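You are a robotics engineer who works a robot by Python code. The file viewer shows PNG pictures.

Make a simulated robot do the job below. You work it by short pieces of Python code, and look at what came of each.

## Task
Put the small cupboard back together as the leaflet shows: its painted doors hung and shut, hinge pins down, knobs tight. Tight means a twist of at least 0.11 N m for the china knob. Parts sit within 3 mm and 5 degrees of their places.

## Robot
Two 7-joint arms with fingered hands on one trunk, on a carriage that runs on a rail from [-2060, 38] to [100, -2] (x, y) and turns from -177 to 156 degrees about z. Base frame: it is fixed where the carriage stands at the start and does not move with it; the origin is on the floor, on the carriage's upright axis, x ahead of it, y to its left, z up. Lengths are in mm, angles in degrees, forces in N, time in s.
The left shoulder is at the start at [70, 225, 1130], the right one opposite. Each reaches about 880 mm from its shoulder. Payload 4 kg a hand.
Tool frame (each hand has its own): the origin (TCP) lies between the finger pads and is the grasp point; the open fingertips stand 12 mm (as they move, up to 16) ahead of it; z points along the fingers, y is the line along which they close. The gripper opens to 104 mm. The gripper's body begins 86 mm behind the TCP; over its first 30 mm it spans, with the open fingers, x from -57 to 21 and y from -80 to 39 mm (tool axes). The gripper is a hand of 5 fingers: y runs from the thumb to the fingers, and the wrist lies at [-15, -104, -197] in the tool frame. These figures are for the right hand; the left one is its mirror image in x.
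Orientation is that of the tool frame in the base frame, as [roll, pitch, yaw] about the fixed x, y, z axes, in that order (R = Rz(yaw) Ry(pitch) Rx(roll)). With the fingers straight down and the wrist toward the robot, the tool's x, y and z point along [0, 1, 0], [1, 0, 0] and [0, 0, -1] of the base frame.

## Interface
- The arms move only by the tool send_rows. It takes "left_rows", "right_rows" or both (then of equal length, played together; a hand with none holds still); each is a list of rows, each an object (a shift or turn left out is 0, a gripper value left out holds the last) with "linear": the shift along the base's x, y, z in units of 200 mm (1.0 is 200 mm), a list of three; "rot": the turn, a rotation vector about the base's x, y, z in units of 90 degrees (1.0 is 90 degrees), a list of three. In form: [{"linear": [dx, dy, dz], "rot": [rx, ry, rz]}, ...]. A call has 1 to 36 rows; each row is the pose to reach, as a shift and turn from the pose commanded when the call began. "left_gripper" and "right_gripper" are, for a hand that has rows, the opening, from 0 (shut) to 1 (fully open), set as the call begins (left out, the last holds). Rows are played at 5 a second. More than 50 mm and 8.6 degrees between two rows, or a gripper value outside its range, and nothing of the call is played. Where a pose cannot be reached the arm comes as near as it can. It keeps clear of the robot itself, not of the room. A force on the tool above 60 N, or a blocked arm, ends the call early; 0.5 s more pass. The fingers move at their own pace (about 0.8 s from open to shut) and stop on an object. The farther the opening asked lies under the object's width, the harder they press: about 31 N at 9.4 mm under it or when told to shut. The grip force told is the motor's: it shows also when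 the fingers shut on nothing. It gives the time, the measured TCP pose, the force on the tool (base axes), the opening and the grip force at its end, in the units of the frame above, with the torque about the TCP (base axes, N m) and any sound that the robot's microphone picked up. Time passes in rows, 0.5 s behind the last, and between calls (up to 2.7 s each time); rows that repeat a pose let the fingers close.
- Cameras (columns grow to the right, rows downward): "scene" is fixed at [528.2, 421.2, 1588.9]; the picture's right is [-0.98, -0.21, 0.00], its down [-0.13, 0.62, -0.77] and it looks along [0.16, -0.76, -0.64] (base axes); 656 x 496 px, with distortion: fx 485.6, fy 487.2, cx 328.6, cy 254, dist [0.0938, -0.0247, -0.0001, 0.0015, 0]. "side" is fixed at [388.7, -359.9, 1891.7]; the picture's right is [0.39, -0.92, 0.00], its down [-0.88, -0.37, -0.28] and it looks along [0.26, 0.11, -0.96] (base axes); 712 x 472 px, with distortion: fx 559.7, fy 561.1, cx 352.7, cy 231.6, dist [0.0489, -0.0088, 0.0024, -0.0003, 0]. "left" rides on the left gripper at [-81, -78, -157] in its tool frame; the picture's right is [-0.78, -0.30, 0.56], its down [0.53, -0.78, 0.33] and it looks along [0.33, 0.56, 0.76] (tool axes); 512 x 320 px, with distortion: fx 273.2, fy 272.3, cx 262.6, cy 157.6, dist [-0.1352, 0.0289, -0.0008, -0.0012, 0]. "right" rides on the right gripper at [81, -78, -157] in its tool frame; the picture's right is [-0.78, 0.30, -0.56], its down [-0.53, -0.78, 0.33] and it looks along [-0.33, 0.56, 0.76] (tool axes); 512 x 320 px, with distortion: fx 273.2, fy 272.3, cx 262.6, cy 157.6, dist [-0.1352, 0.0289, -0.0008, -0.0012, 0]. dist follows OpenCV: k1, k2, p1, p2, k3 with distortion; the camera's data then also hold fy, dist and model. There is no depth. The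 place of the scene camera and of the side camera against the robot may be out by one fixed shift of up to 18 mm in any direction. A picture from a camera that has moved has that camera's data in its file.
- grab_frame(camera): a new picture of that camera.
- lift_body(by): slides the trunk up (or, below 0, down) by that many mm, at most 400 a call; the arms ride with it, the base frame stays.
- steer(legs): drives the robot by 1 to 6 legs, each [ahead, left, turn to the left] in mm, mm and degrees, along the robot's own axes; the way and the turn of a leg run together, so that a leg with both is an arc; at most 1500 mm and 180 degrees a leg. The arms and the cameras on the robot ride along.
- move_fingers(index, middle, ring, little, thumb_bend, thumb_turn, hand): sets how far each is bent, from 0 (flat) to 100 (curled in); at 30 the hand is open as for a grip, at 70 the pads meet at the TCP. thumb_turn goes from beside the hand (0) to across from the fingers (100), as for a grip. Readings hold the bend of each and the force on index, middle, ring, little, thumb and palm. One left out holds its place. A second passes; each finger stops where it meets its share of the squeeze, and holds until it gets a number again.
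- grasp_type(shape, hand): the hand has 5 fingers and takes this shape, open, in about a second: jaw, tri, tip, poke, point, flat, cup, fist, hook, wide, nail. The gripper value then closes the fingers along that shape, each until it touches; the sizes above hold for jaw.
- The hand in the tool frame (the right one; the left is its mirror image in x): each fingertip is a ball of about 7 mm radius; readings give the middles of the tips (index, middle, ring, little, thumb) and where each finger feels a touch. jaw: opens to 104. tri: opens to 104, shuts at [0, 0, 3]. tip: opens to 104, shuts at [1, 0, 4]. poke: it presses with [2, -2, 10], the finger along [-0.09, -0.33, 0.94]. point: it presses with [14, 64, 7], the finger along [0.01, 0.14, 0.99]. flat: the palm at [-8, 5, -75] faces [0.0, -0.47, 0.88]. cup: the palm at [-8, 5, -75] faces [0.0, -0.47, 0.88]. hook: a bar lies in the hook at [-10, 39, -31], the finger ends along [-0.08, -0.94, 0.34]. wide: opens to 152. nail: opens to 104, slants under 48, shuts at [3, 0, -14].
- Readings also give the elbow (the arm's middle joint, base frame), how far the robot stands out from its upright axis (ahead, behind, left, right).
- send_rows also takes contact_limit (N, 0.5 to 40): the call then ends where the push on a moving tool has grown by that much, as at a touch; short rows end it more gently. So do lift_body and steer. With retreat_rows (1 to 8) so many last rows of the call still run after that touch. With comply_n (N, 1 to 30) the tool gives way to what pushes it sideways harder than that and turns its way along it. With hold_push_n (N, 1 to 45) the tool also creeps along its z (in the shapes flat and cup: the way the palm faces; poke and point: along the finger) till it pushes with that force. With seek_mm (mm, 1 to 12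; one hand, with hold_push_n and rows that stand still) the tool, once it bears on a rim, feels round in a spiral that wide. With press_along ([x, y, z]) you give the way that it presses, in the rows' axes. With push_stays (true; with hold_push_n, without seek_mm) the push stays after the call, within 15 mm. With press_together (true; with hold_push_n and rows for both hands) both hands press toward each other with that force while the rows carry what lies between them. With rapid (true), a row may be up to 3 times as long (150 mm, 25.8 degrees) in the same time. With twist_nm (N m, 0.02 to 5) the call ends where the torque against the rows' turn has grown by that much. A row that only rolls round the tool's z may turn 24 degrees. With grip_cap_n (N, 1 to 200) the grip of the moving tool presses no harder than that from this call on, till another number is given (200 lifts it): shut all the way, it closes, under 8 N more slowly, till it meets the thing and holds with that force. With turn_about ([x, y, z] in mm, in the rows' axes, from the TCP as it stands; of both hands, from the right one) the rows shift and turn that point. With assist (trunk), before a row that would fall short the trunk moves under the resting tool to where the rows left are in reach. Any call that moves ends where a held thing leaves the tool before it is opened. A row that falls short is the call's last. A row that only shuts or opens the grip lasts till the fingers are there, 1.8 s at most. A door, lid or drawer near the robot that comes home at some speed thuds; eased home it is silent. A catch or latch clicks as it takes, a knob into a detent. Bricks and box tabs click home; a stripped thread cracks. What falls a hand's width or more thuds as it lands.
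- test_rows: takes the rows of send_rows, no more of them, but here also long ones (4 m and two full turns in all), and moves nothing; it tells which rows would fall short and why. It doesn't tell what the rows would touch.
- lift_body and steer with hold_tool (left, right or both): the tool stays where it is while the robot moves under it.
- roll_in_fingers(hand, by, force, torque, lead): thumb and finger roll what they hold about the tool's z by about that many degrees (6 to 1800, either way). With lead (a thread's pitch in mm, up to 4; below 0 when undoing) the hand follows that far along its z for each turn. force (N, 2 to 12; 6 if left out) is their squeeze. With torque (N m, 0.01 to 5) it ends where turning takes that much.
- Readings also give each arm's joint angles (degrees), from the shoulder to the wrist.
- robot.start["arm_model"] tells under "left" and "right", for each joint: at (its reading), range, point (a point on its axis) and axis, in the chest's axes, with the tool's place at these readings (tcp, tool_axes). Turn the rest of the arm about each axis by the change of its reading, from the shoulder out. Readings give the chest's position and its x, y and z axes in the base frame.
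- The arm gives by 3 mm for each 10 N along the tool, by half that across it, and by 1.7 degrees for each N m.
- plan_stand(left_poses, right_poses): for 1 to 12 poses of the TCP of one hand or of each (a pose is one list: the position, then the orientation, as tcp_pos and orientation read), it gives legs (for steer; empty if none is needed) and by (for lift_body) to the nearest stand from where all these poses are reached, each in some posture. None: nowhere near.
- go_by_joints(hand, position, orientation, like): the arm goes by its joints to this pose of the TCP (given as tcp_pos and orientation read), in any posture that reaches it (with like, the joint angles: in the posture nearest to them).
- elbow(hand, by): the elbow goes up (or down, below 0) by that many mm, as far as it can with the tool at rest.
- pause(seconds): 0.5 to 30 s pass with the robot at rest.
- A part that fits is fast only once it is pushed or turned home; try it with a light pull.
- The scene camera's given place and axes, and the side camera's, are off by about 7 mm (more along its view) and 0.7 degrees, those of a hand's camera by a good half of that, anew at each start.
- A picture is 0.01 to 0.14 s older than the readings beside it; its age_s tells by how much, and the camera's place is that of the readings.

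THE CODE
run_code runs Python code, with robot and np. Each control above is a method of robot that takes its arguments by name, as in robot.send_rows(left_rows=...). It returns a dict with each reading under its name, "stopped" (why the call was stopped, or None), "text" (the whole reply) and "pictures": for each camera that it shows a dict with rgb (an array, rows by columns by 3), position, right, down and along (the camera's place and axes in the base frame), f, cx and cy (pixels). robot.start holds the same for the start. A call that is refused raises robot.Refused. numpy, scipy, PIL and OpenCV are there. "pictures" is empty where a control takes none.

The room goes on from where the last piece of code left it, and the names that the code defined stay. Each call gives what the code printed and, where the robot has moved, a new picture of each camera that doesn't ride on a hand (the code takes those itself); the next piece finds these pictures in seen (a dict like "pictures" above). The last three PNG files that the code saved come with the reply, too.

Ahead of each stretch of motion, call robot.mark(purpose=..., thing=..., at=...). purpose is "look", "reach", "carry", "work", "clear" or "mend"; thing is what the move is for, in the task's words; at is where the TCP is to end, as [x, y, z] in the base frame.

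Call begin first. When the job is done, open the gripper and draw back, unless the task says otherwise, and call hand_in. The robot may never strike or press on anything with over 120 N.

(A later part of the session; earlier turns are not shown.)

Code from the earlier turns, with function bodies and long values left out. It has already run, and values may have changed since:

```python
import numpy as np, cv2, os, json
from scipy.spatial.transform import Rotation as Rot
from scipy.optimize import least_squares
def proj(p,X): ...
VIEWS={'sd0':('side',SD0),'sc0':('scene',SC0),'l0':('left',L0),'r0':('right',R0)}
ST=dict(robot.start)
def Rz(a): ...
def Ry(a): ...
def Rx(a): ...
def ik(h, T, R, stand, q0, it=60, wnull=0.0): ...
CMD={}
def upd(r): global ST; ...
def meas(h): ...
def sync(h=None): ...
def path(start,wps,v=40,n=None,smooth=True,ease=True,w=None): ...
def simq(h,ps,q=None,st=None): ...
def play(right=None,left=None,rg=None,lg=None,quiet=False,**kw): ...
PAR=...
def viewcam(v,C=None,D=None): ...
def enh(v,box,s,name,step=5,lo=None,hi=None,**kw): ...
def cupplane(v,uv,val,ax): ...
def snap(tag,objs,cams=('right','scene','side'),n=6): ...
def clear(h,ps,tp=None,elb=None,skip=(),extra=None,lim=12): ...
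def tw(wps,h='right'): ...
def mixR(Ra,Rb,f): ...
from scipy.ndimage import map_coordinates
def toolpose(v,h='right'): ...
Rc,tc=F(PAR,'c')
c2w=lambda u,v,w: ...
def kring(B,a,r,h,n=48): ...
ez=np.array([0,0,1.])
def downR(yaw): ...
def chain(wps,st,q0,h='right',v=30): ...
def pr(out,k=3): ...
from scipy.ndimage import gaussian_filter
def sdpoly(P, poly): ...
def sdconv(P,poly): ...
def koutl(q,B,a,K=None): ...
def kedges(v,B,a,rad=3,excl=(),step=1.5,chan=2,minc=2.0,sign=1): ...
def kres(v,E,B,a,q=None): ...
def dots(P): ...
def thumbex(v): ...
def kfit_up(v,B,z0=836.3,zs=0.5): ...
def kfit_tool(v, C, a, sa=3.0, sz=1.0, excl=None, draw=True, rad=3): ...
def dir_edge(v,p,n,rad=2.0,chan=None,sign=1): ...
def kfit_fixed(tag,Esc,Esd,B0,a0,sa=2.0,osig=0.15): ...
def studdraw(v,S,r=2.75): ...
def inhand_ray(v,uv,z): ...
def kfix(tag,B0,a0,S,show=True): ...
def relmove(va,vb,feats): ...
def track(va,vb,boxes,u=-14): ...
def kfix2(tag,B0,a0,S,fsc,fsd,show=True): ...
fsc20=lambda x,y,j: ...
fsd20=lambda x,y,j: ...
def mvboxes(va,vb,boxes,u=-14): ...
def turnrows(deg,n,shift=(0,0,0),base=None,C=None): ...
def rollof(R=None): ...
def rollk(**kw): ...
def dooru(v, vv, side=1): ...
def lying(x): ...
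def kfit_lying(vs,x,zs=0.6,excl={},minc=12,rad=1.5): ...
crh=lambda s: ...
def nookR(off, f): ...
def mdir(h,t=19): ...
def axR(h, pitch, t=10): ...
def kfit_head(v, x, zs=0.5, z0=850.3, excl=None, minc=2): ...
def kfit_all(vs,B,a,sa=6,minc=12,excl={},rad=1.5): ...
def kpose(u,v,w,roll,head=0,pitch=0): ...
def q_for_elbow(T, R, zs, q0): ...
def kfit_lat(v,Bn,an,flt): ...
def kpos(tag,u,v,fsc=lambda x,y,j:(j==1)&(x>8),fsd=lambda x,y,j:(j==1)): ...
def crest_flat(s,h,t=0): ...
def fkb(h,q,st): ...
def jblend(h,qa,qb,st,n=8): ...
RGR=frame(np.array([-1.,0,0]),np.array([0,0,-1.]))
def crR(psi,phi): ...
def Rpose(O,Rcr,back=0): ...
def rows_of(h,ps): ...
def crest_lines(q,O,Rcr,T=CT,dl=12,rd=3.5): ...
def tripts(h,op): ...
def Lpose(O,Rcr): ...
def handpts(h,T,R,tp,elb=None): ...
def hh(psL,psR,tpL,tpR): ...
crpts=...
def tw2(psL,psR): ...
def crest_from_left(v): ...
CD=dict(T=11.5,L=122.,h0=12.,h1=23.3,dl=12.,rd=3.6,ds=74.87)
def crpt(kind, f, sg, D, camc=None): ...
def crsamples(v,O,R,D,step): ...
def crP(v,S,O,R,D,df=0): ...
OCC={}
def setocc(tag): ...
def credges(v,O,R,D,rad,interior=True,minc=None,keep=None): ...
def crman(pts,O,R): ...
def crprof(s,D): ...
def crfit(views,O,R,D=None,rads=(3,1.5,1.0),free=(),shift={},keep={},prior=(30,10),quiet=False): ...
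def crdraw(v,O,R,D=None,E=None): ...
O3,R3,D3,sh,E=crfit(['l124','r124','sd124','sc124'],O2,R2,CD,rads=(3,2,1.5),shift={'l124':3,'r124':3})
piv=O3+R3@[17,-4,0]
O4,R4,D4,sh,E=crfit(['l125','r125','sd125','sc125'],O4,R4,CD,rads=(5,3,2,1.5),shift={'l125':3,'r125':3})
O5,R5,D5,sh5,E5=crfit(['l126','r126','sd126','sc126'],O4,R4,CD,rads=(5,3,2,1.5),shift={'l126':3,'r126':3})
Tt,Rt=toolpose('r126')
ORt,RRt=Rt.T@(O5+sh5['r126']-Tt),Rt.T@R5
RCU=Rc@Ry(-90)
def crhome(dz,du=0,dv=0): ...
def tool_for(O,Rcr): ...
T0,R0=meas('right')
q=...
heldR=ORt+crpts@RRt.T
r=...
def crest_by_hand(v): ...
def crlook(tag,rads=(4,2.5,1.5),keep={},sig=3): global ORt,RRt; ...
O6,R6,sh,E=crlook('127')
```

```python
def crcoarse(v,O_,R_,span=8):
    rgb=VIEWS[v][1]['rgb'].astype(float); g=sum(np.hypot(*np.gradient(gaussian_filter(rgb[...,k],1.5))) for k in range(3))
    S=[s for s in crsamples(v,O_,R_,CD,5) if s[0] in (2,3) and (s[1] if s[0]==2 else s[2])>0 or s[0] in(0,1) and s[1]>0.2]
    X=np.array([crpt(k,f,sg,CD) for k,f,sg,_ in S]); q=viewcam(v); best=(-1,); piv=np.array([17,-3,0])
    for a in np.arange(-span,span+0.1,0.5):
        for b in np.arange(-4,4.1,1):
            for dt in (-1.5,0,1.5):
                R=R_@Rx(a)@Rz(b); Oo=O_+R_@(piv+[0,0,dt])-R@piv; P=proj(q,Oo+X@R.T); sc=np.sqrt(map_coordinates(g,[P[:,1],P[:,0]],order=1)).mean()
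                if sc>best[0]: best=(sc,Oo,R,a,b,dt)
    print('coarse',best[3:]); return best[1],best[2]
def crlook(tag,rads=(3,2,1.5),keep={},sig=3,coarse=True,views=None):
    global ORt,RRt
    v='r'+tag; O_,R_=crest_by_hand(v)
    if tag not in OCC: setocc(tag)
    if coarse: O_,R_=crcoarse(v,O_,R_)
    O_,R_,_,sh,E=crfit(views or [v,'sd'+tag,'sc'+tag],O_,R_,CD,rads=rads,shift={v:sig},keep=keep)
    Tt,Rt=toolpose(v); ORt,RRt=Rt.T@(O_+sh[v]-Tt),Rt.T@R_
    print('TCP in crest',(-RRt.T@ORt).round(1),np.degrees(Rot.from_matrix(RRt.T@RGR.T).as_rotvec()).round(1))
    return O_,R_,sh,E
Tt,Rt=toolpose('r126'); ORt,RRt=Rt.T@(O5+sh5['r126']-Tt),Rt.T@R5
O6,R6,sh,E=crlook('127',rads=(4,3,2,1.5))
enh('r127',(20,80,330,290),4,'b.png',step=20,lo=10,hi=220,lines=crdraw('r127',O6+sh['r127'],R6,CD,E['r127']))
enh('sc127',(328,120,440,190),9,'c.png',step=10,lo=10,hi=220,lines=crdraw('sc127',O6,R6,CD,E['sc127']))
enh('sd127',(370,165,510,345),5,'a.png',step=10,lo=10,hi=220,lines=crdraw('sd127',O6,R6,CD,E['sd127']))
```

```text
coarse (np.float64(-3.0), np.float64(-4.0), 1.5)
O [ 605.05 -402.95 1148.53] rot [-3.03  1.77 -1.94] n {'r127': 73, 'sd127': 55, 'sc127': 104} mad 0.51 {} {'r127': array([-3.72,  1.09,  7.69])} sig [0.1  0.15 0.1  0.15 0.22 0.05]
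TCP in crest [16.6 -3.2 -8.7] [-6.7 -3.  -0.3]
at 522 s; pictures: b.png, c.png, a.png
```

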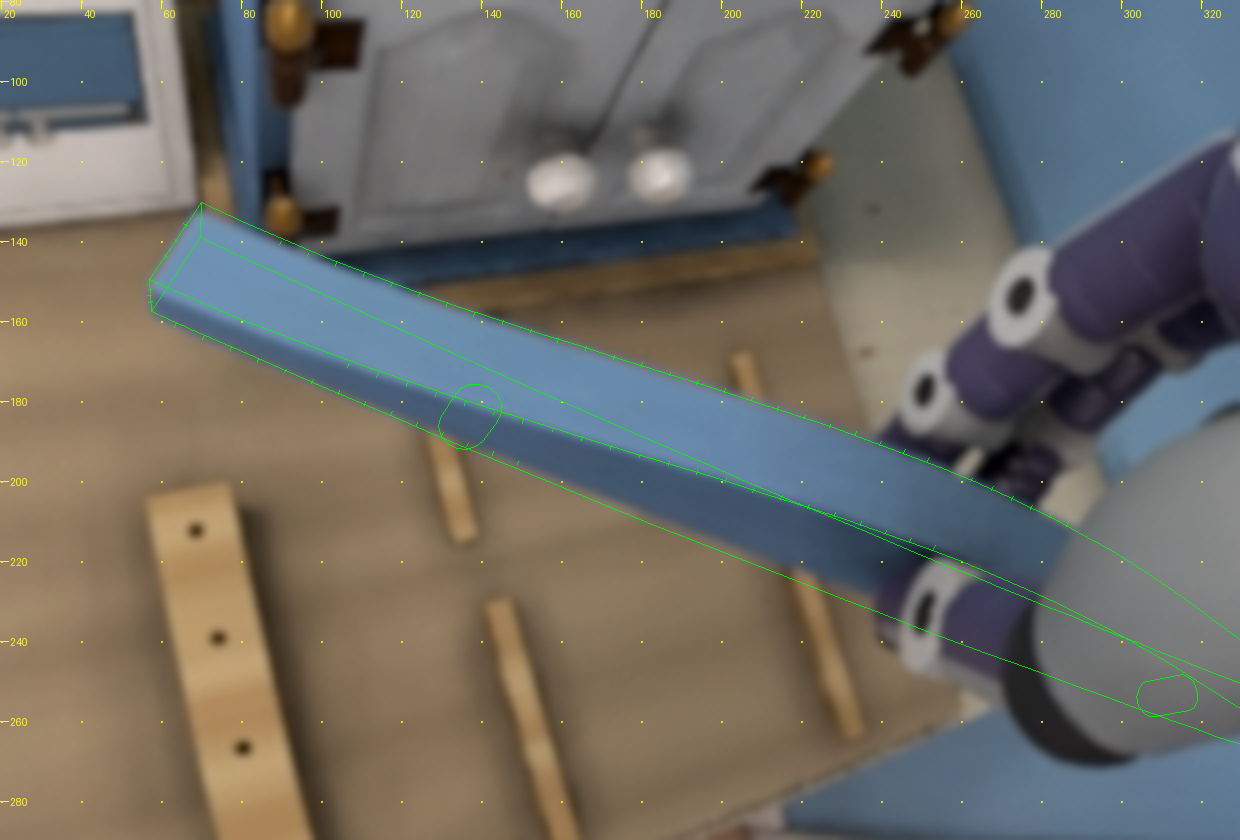

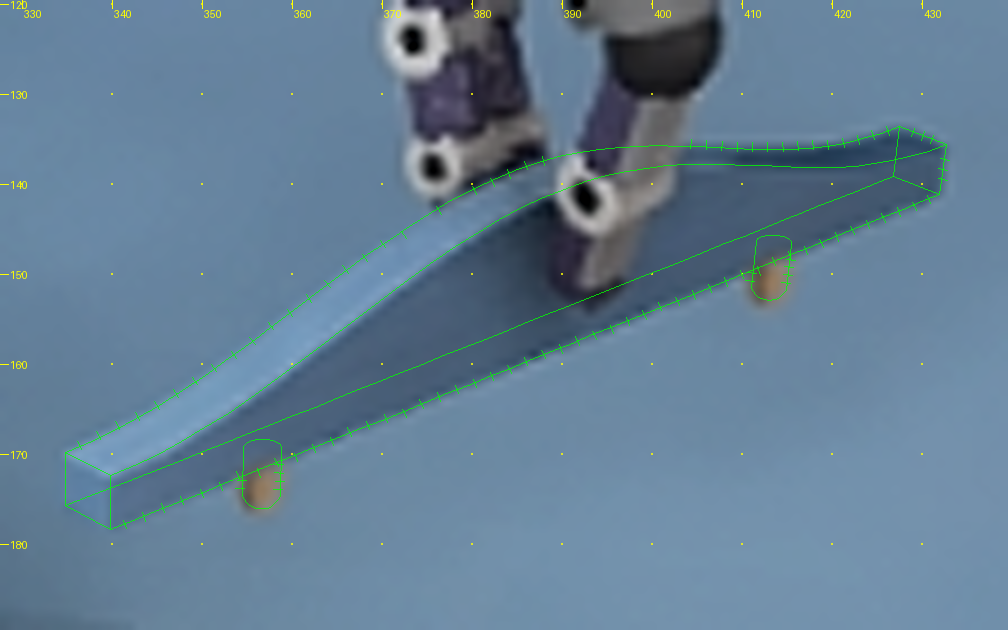

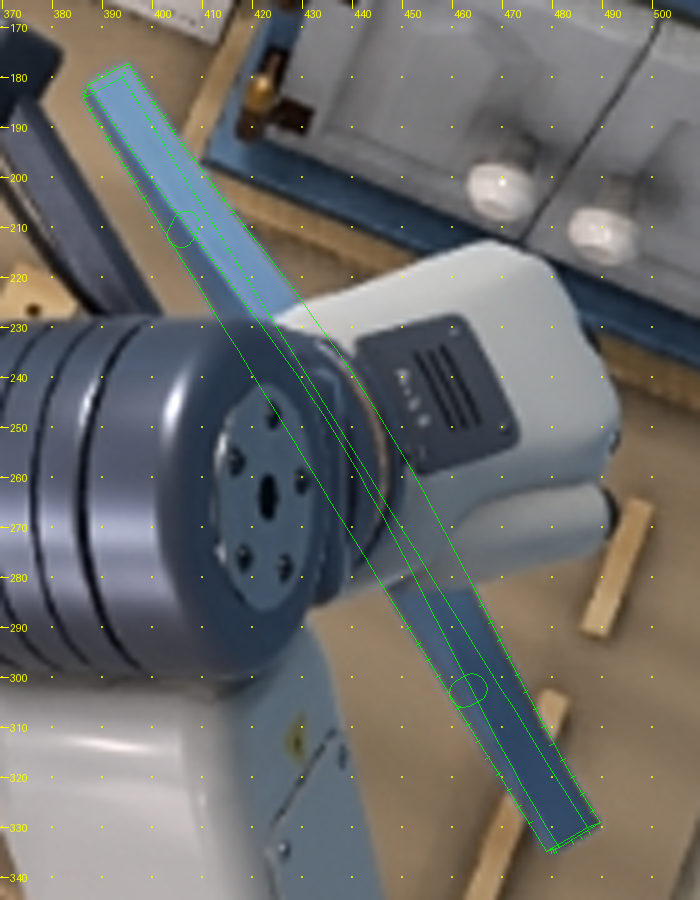

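```python
def crfit(views,O,R,D=None,rads=(3,1.5,1.0),free=(),shift={},keep={},prior=(30,10),quiet=False,rs=0.4):
    D=dict(D or CD); O0,R0=np.array(O,float),R; rv=lambda a:Rot.from_rotvec(np.radians(a)).as_matrix()
    def un(x):
        j=6; O=O0+x[:3]; R=rv(x[3:6])@R0; P={v:(O,R) for v in views}
        for i,v in enumerate(shift): P[v]=(O+x[j+6*i:j+6*i+3],rv(x[j+6*i+3:j+6*i+6])@R)
        return O,R,P
    x=np.zeros(6+6*len(shift)); sg=np.concatenate([[shift[v]/2]*3+[rs]*3 for v in shift]) if shift else np.zeros(0)
    for rad in rads:
        O,R,P=un(x); E={v:credges(v,*P[v],D,max(0.9,rad*0.5) if v[0]=='s' else rad,keep=keep.get(v)) for v in views}
        def res(x):
            O,R,P=un(x); o=[]
            for v in views:
                if E[v]: o.append(((crP(v,[e[0] for e in E[v]],*P[v],D)-np.array([e[1] for e in E[v]]))*np.array([e[2] for e in E[v]])).sum(1)/(0.3 if v[0]=='s' else 0.7))
            return np.concatenate(o+[x[:3]/prior[0],x[3:6]/prior[1],np.tile(x[6:]/sg/3,36)])
        s=least_squares(res,x,loss='soft_l1',f_scale=1.0); x=s.x
    O,R,P=un(x); n=sum(len(e) for e in E.values())
    if not quiet: print('O',O.round(2),'n',{v:len(E[v]) for v in views},'mad',np.median(np.abs(s.fun[:n])).round(2),'view off',x[6:].round(2),'sig',np.sqrt(np.diag(np.linalg.pinv(s.jac.T@s.jac)))[:6].round(2))
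    return O,R,P,E
def crlook(tag,rads=(3,2,1.5),keep={},sig=3,coarse=True,views=None,init=None):
    global ORt,RRt
    v='r'+tag; O_,R_=init or crest_by_hand(v)
    if tag not in OCC: setocc(tag)
    if coarse: O_,R_=crcoarse(v,O_,R_)
    O_,R_,P,E=crfit(views or [v,'sd'+tag,'sc'+tag],O_,R_,CD,rads=rads,shift={v:sig},keep=keep)
    Tt,Rt=toolpose(v); ORt,RRt=Rt.T@(P[v][0]-Tt),Rt.T@P[v][1]
    print('TCP in crest',(-RRt.T@ORt).round(1),np.degrees(Rot.from_matrix(RRt.T@RGR.T).as_rotvec()).round(1))
    print('dowel tips (u,v,w) off holes',[(Rc.T@(O_+R_@[-12,s*CD['ds'],0]-crhome(0,0,s*CD['ds']))).round(2).tolist() for s in (1,-1)],'rot (u,v,w)',np.degrees(Rot.from_matrix(Rc.T@R_@RCU.T@Rc).as_rotvec()).round(2))
    return O_,R_,P,E
O6,R6,P,E=crlook('127',rads=(4,3,2,1.5),coarse=False,init=(O6,R6))
heldR=ORt+crpts@RRt.T
T0,R0=CMD['right']; Th,Rh=tool_for(crhome(34,-2),RCU)
ps=path((T0,R0),[(Th+[-70,10,22],mixR(R0,Rh,0.85)),(Th,Rh)],v=32); o=simq('right',ps); pr(o,4); t_=tw(ps); print(len(ps),t_)
c_=clear('right',ps,elb=[x[2][3] for x in o],extra=heldR,lim=30); print(c_)
```

```text
O [ 605.13 -403.19 1148.58] n {'r127': 101, 'sd127': 55, 'sc127': 105} mad 0.36 view off [ 0.18  0.25  1.73 -0.19 -0.01  1.13] sig [0.1  0.15 0.12 0.18 0.24 0.05]
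TCP in crest [22.2 -4.6 -5.2] [-7.9 -1.2 -0.3]
dowel tips (u,v,w) off holes [[-259.01, 35.9, 62.51], [-347.3, 64.92, 55.16]] rot (u,v,w) [  3.15   0.44 -36.14]
   0 [143, 108, -109, 123, 57, -111, 64] 0.0 [315, -515, 1185]
   4 [126, 96, -105, 100, 62, -86, 49] 0.0 [354, -512, 1245]
   8 [113, 80, -102, 68, 76, -66, 23] 0.0 [432, -474, 1286]
   11 [104, 68, -98, 47, 85, -59, 8] 0.0 [484, -431, 1290]
12 every row is in reach
{'cup': (21.8, 'held', 11)}
at 522 s; pictures: scene, side
```

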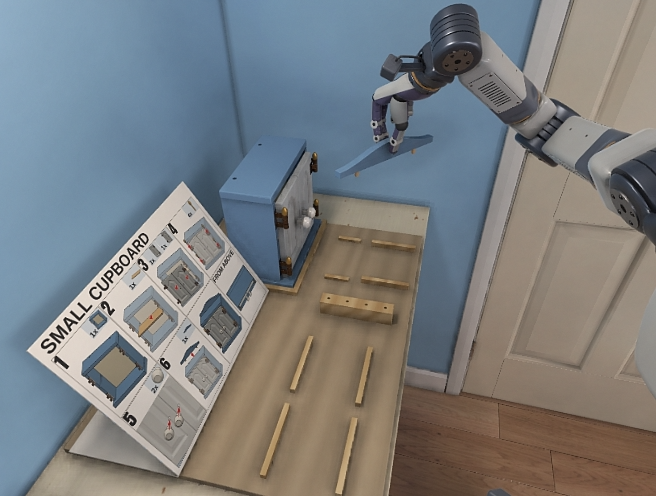

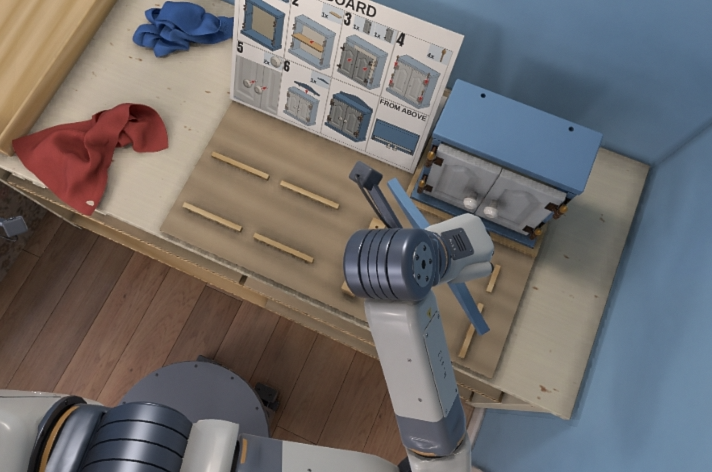

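```python
def holec(v,X,r=3.2):
    q=viewcam(v); p=proj(q,X)[0]; g=VIEWS[v][1]['rgb'].astype(float).mean(2); yy,xx=np.mgrid[:g.shape[0],:g.shape[1]]
    for it in range(3):
        d=np.hypot(xx-p[0],yy-p[1]); bg=np.median(g[(d>r)&(d<r+1.2)]); w=np.clip(bg-g-3,0,None)*(d<r); p=np.array([(w*xx).sum(),(w*yy).sum()])/w.sum()
    return p
for s in (1,-1):
    X=crhome(0,0,s*74.87)
    print(s,[(v,(holec(v,X,3.6 if v[1]=='d' else 2.6)-proj(viewcam(v),X)[0]).round(2)) for v in ('sd127','sc127','sd118','sc118')],[np.round(cupplane(v,holec(v,X,3.6 if v[1]=='d' else 2.6),PAR['th'],2),2) for v in ('sd127','sc127')])
robot.mark(purpose='carry',thing='crest',at=tool_for(crhome(0),RCU)[0].round().tolist())
r=play(right=ps)
print(ST['right_fingertips'],ST['right_bend'])
vs=snap('128',[],cams=('right','scene','side'))
O7,R7,P,E=crlook('128',rads=(4,3,2,1.5))
def holedraw(v): return [proj(viewcam(v),kring(crhome(0,0,s*74.87),ez,4,0)) for s in (1,-1)]
def crshow(tag,O_,R_,P,E):
    v='r'+tag; enh(v,(20,80,330,290),4,'a.png',step=20,lo=10,hi=220,lines=crdraw(v,*P[v],CD,E.get(v))+holedraw(v))
    v='sc'+tag; enh(v,(208,105,292,200),10,'b.png',step=10,lo=10,hi=220,lines=crdraw(v,O_,R_,CD,E.get(v))+holedraw(v))
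    v='sd'+tag; enh(v,(445,50,625,160),6,'c.png',step=10,lo=10,hi=220,lines=crdraw(v,O_,R_,CD,E.get(v))+holedraw(v))
crshow('128',O7,R7,P,E)
```

```text
1 [('sd127', array([-0.12, -0.  ])), ('sc127', array([ 0.15, -0.19])), ('sd118', array([-0.13,  0.  ])), ('sc118', array([ 0.19, -0.18]))] [array([ 96.4,  75.1, 222.3]), array([ 96.5,  74.1, 222.3])]
-1 [('sd127', array([-0.15, -0.06])), ('sc127', array([ 0.27, -0.17])), ('sd118', array([-0.17, -0.05])), ('sc118', array([ 0.23, -0.15]))] [array([ 96.5, -74.6, 222.3]), array([ 96.2, -75.8, 222.3])]
right t 524.8 stopped: None | tcp [ 910.6 -464.3 1137.2] err [ 0.  -1.3  3.2] [ 0.4 -0.2  0.2] | F [0.1, -0.3, -1.2] M [-0.04, 0.0, 0.0] | w 2.5 20.2 [13.7, 6.2, 0.0, 0.0, 20.0, 0.1] 
    q [115.3, 65.9, -120.5, 44.3, 99.0, -54.1, 6.1] elbow [482.7, -425.3, 1312.8] chest z 1258.0
   * right_touch : [[7.7, 1.8, 4.4], [-7.7, 3.0, 3.8], None, None, [0.5, -12.1, 3.9]]
   * right joints allow a turn about the tool's z of : [70.0, -20.0]
[[9.2, 6.1, 3.9], [-7.3, 7.7, 4.2], [-25.1, -4.5, -64.9], [-37.4, -6.4, -69.4], [1.1, -16.0, 4.1]] [70.0, 70.0, 100.0, 100.0, 65.0, 100.0]
coarse (np.float64(-4.0), np.float64(-3.0), 0)
O [ 904.72 -457.64 1113.15] n {'r128': 97, 'sd128': 31, 'sc128': 91} mad 0.33 view off [ 0.3   0.32  1.59  0.07  0.03 -0.01] sig [0.18 0.23 0.22 0.11 0.29 0.09]
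TCP in crest [21.4 -5.6 -5.8] [-2.3 -0.2 -1.1]
dowel tips (u,v,w) off holes [[4.5, 0.24, 22.63], [-9.55, 0.91, 24.15]] rot (u,v,w) [-0.63 -1.08 -5.38]
at 525 s; pictures: scene, side, a.png, b.png, c.png
```

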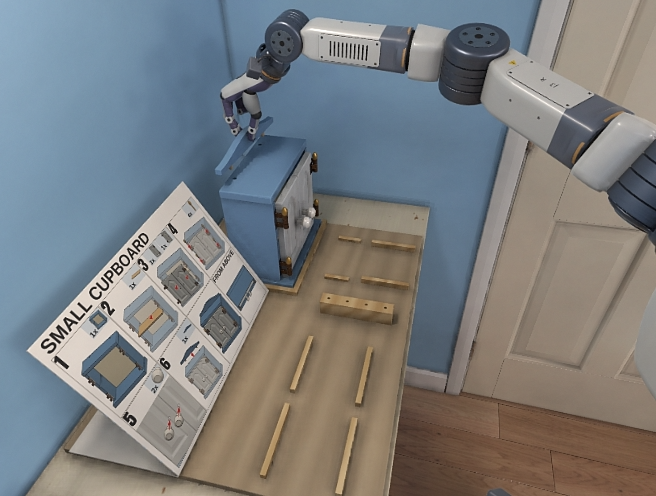

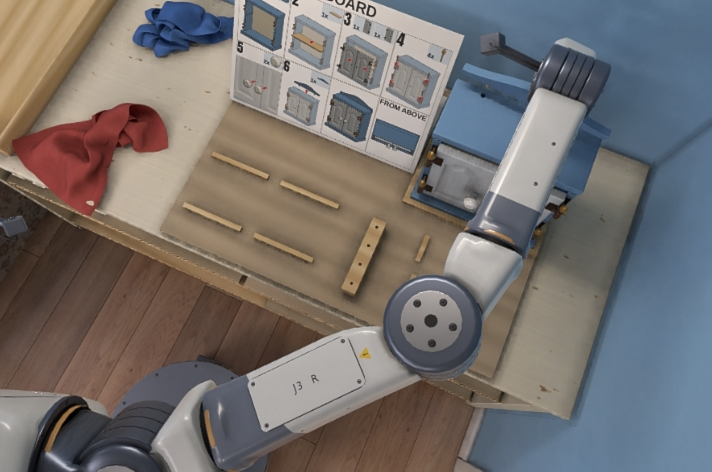

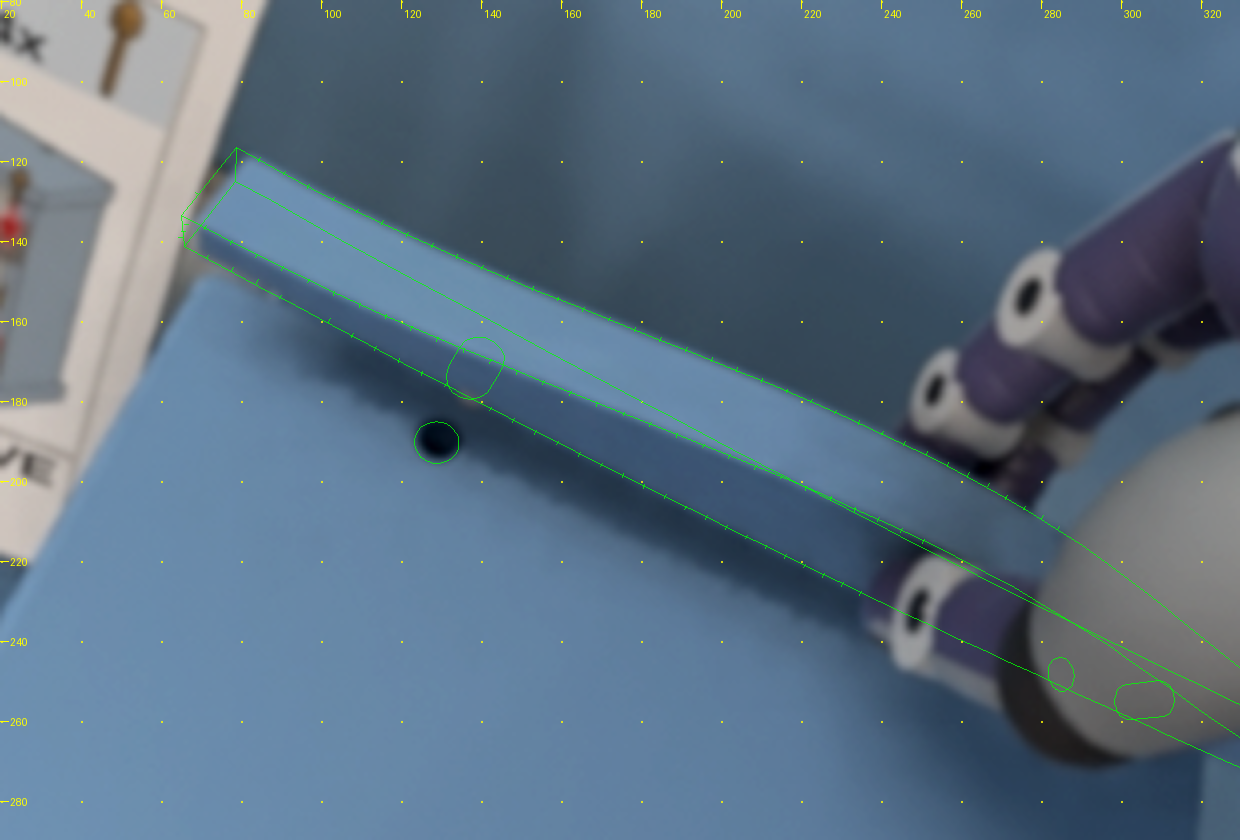

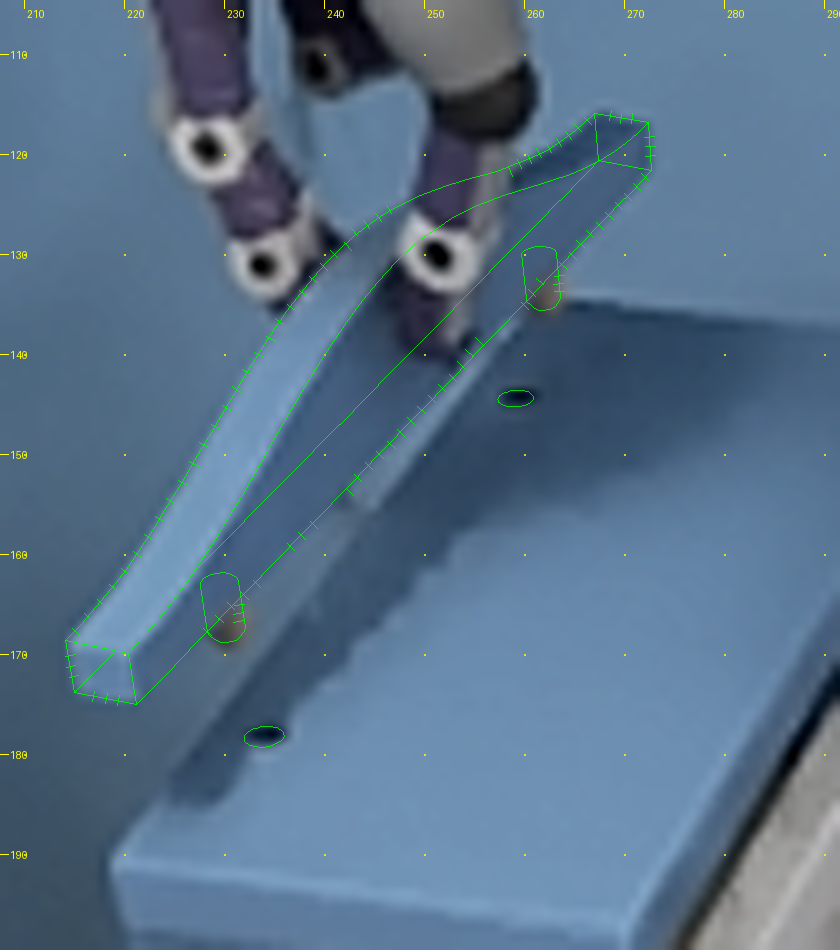

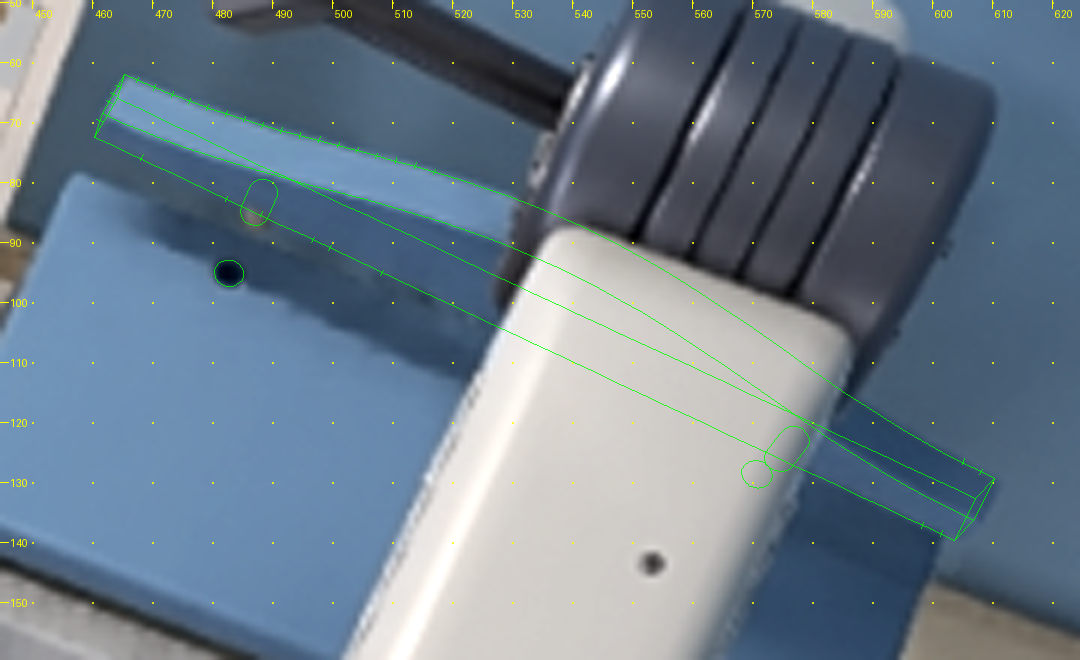

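```python
v='r128'; enh(v,(50,105,160,205),10,'a.png',step=10,lo=30,hi=190,lines=crdraw(v,*P[v],CD,E.get(v))+holedraw(v))
v='sd128'; enh(v,(450,55,500,102),20,'b.png',step=5,lo=30,hi=190,lines=crdraw(v,O7,R7,CD)+holedraw(v))
enh(v,(572,110,620,150),20,'c.png',step=5,lo=30,hi=160,lines=crdraw(v,O7,R7,CD)+holedraw(v))
print(holec('r128',crhome(0,0,74.87),7)-proj(viewcam('r128'),crhome(0,0,74.87))[0])
```

```text
[ 0.94938666 -1.85794428]
at 525 s; pictures: a.png, b.png, c.png
```

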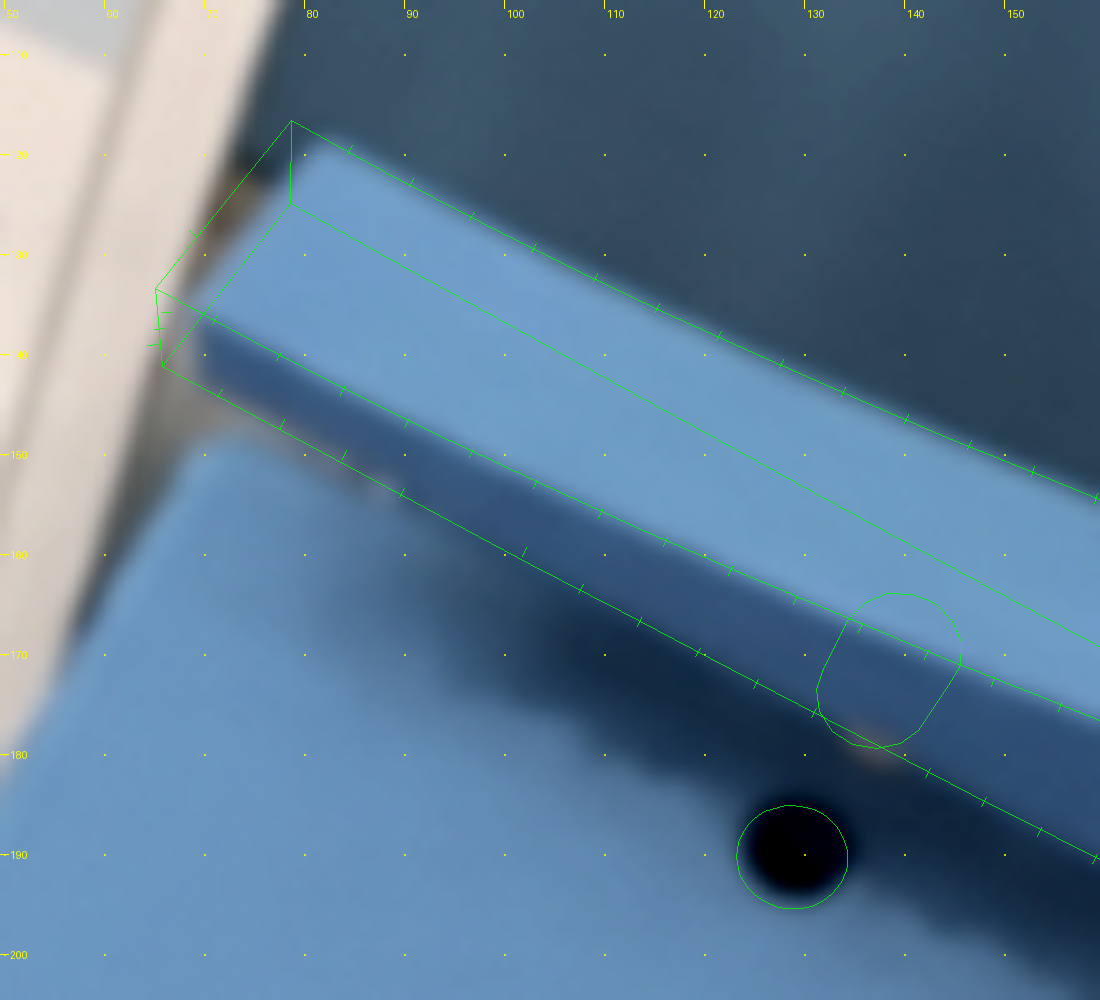

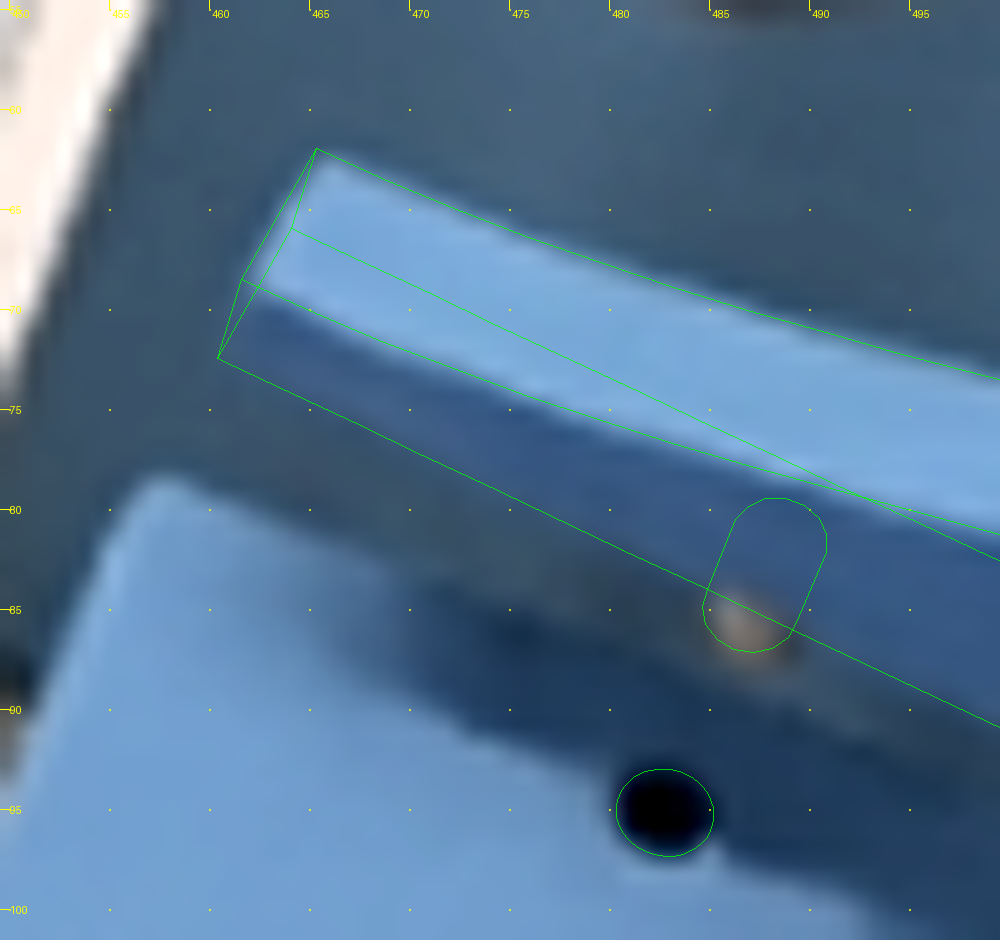

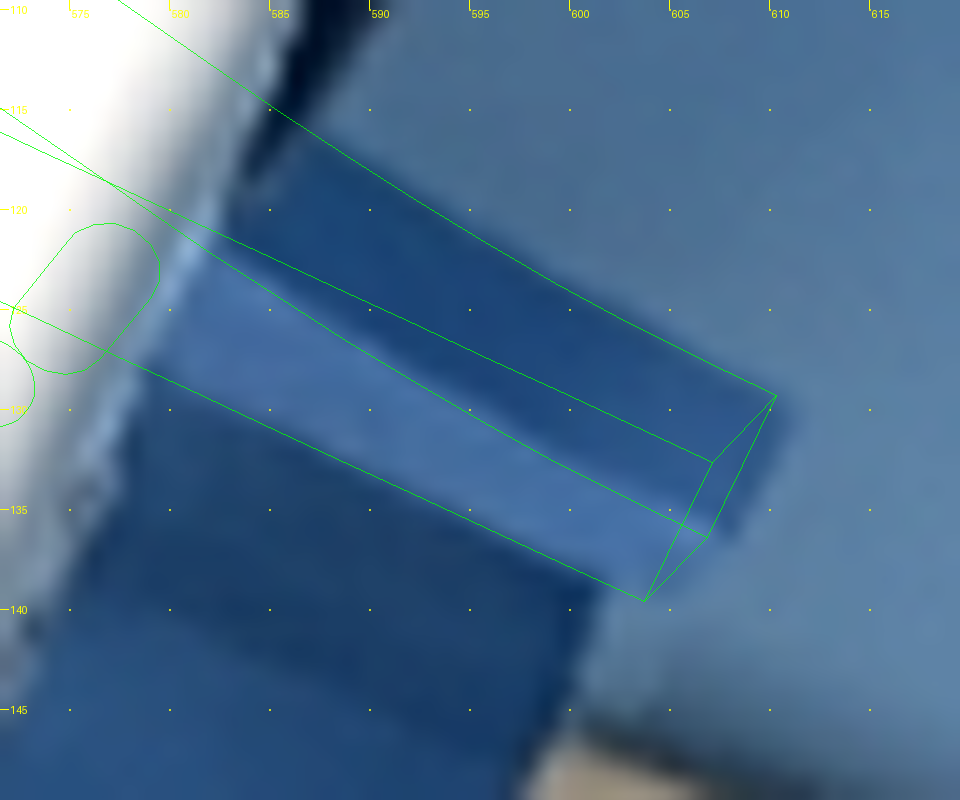

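```python
CD['dl']=13.0
PXOFF={'sd':np.array([-0.14,-0.03]),'sc':np.array([0.2,-0.17])}
def credges(v,O,R,D,rad,interior=True,minc=None,keep=None):
    q=viewcam(v); fixed=v[0]=='s'; S=crsamples(v,O,R,D,5 if fixed else 4); S=[s for s in S if not(fixed and s[3] and s[0]!=1)]; S+=[s for s in S if s[0] in(2,3,4)]
    off=PXOFF.get(v[:2],np.zeros(2))
    c=R.T@(q['position']-O); X=O+np.array([crpt(k,f,sg,D,c) for k,f,sg,_ in S])@R.T
    P=crP(v,S,O,R,D)+off; Dn=crP(v,S,O,R,D,0.01)+off-P; N=np.c_[Dn[:,1],-Dn[:,0]]; N/=np.linalg.norm(N,axis=1)[:,None]+1e-12
    rgb=VIEWS[v][1]['rgb'].astype(float); H,W=rgb.shape[:2]; ok=(P[:,0]>4)&(P[:,0]<W-5)&(P[:,1]>4)&(P[:,1]<H-5)
    tag=''.join(ch for ch in v if ch.isdigit())
    if tag in OCC:
        C,Rr=OCC[tag]; d=X-q['position']; L=np.linalg.norm(d,axis=1); d/=L[:,None]; w=C-q['position']; tt=d@w.T; dist=np.sqrt(np.maximum((w**2).sum(1)[None]-tt**2,0))
        ok&=~((dist<Rr[None])&(tt<L[:,None]+8)&(tt>30)).any(1)
    if keep is not None: ok&=np.array([keep(s,p) for s,p in zip(S,P)])
    g=[gaussian_filter(rgb[...,k],0.5) for k in range(3)]; t=np.arange(-rad,rad+0.01,0.125); out=[]
    for s,p,n,o_ in zip(S,P,N,ok):
        if not o_: continue
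        Y=p+t[:,None]*n; val=[map_coordinates(k,[Y[:,1],Y[:,0]],order=3,prefilter=False) for k in g]
        d=np.abs(np.gradient(val[2]-val[0],t)) if (not fixed and not s[3] and val[0].max()>125) else np.sqrt(sum(np.gradient(a,t)**2 for a in val)); i=d.argmax()
        if 1<i<len(t)-2 and d[i]>(minc or (6 if fixed else 4)): out.append((s,Y[i]-off,n))
    return out
O7,R7,P,E=crlook('128',rads=(2.5,2,1.5),coarse=False,init=(O7-R7[:,1]*1.7,R7))
v='r128'; enh(v,(50,105,160,205),10,'a.png',step=10,lo=30,hi=190,lines=crdraw(v,*P[v],CD,E.get(v))+holedraw(v))
v='sd128'; enh(v,(450,55,500,102),20,'b.png',step=5,lo=30,hi=190,lines=crdraw(v,O7,R7,CD,E[v])+holedraw(v))
enh(v,(572,110,620,150),20,'c.png',step=5,lo=30,hi=160,lines=crdraw(v,O7,R7,CD,E[v])+holedraw(v))
```

```text
O [ 905.11 -457.87 1112.71] n {'r128': 104, 'sd128': 64, 'sc128': 143} mad 0.34 view off [ 0.02 -1.19  1.36  0.09  0.08 -0.16] sig [0.14 0.16 0.16 0.08 0.24 0.07]
TCP in crest [22.1 -4.  -5.5] [-2.2 -0.4 -1.2]
dowel tips (u,v,w) off holes [[4.74, 0.01, 22.08], [-9.08, 0.66, 23.82]] rot (u,v,w) [-0.71 -0.92 -5.29]
at 525 s; pictures: a.png, b.png, c.png
```

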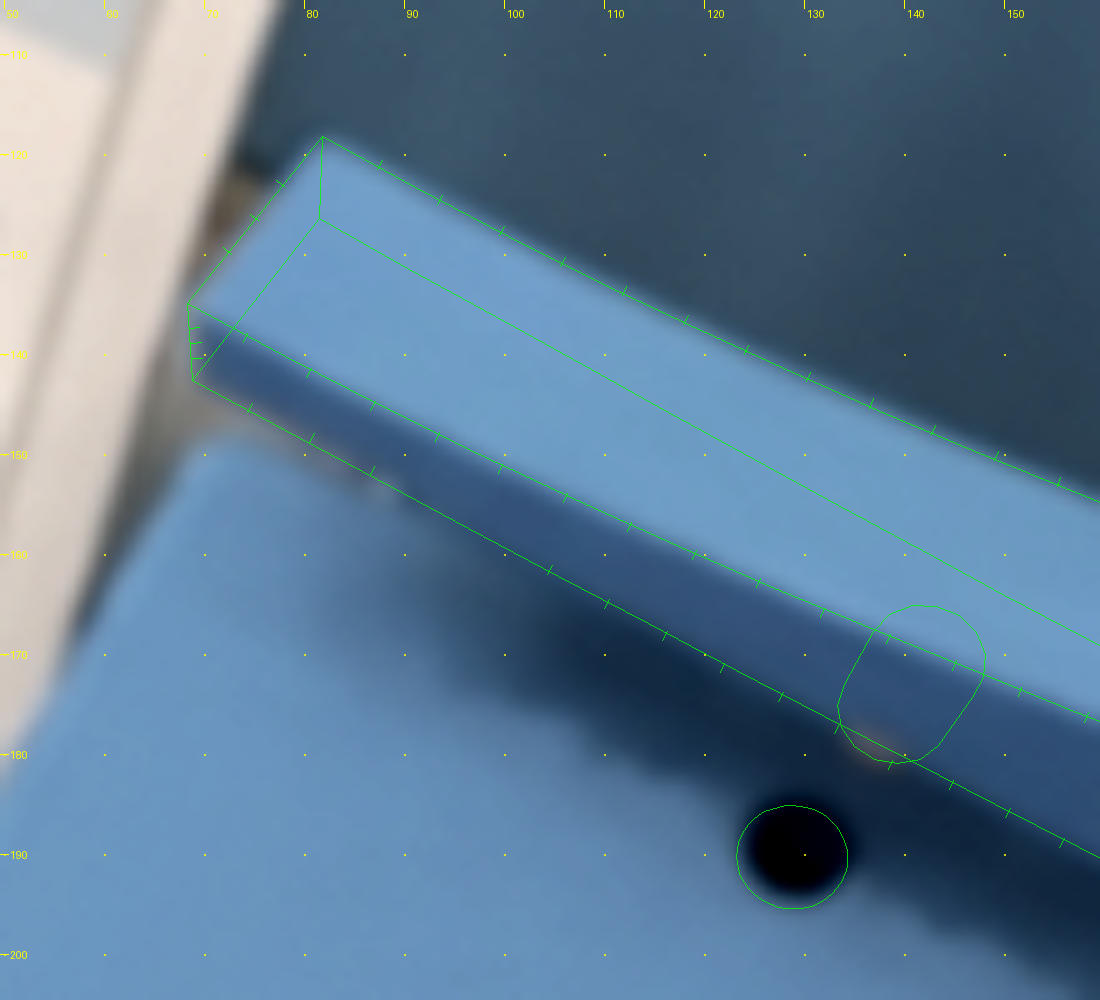

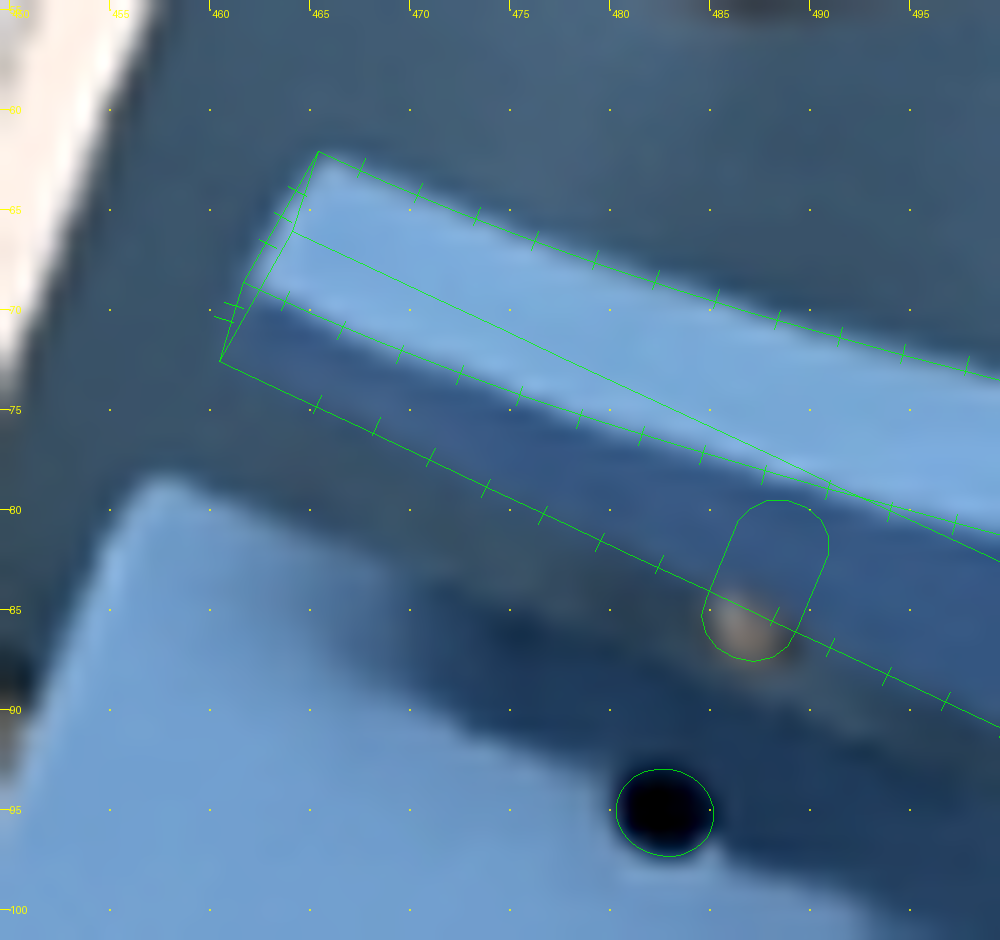

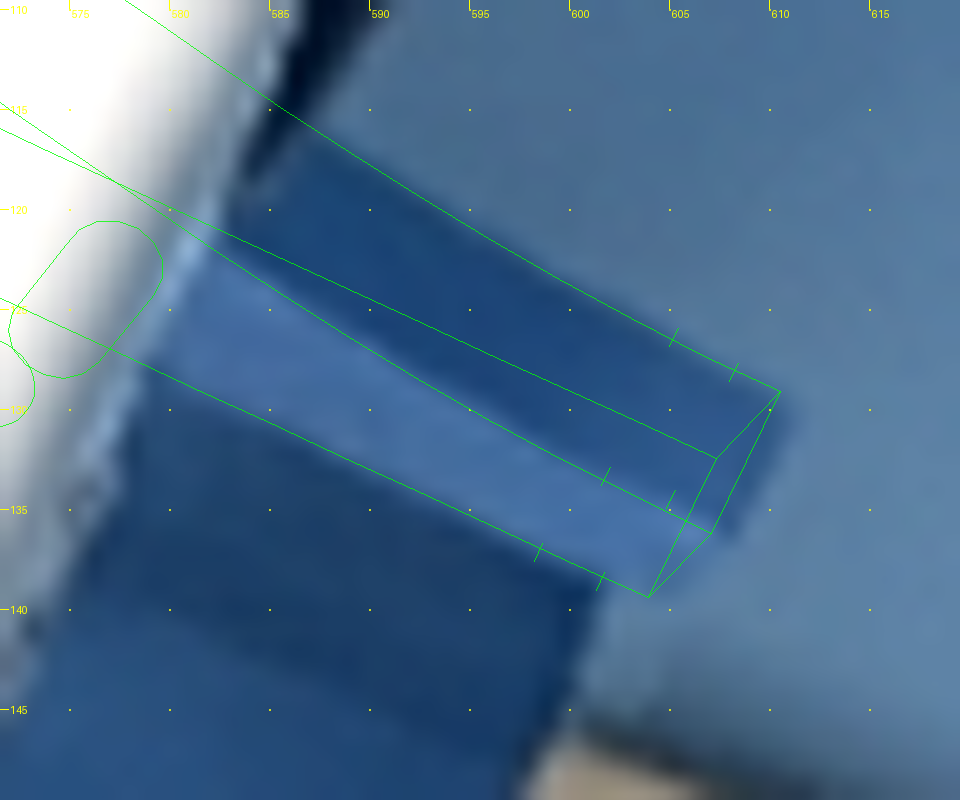

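```python
def crmove(O_,R_,Og,Rg,n,lead=0.6):
    # tool poses that take the crest from (O_,R_) to (Og,Rg); sideways part and turn first
    T0,R0=CMD['right']; Tm=O_-R_@RRt.T@ORt; rv=Rot.from_matrix(Rg@R_.T).as_rotvec(); out=[]
    fs=np.cumsum([0.6]+[1]*(n-2)+[0.5]) if n>2 else np.arange(1,n+1.); fs=fs/fs[-1]
    for f in fs:
        g=min(1,f/lead); dR=Rot.from_rotvec(rv*g).as_matrix(); d=Og-O_; Oi=O_+np.array([d[0]*g,d[1]*g,d[2]*f])
        out.append((T0+(Oi+dR@(Tm-O_))-Tm,dR@R0))
    return out
O7c=O7-R7[:,1]*0.6
ps=crmove(O7c,R7,crhome(13+4),RCU,5,lead=0.8)
print(tw(ps))
r=play(right=ps)
print(ST['right_fingertips'],ST['right_bend'])
vs=snap('129',[],cams=('right','scene','side'))
O8,R8,P,E=crlook('129',rads=(4,2.5,2,1.5))
def crshow(tag,O_,R_,P,E):
    v='r'+tag; enh(v,(40,100,250,240),5,'a.png',step=20,lo=20,hi=190,lines=crdraw(v,*P[v],CD,E.get(v))+holedraw(v))
    v='sc'+tag; enh(v,(210,115,280,192),13,'b.png',step=10,lo=20,hi=190,lines=crdraw(v,O_,R_,CD,E.get(v))+holedraw(v))
    v='sd'+tag; enh(v,(450,60,620,155),7,'c.png',step=10,lo=20,hi=190,lines=crdraw(v,O_,R_,CD,E.get(v))+holedraw(v))
crshow('129',O8,R8,P,E)
```

```text
every row is in reach
right t 526.4 stopped: None | tcp [ 912.3 -464.2 1117.3] err [-1.4 -1.4  1.4] [-0.1 -0.1 -0.1] | F [-0.1, 0.3, -0.4] M [0.02, -0.02, -0.02] | w 2.1 19.6 [13.6, 6.4, 0.0, 0.1, 20.0, 0.1] 
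    q [109.8, 64.7, -116.9, 39.3, 105.6, -53.8, -4.1] elbow [490.5, -417.4, 1302.1] chest z 1258.0
   * right_touch : [[7.1, 2.7, 4.3], [-8.0, 3.5, 3.5], None, None, [1.9, -12.5, 3.9]]
   * right joints allow a turn about the tool's z of : [70.0, -20.0]
[[9.2, 6.1, 3.9], [-7.3, 7.7, 4.2], [-25.1, -4.5, -64.9], [-37.4, -6.4, -69.4], [1.1, -16.0, 4.1]] [70.0, 69.0, 100.0, 100.0, 65.0, 100.0]
coarse (np.float64(0.5), np.float64(-1.0), 0)
O [ 906.63 -459.12 1092.91] n {'r129': 106, 'sd129': 80, 'sc129': 131} mad 0.37 view off [ 0.42 -0.76  1.92  0.06  0.05  0.05] sig [0.16 0.17 0.21 0.1  0.23 0.08]
TCP in crest [22.6 -3.9 -5.3] [-2.6 -0.7 -0.7]
dowel tips (u,v,w) off holes [[-0.85, -0.69, 3.35], [-0.95, -0.69, 2.96]] rot (u,v,w) [ 0.15  0.4  -0.04]
at 526 s; pictures: scene, side, a.png, b.png, c.png
```

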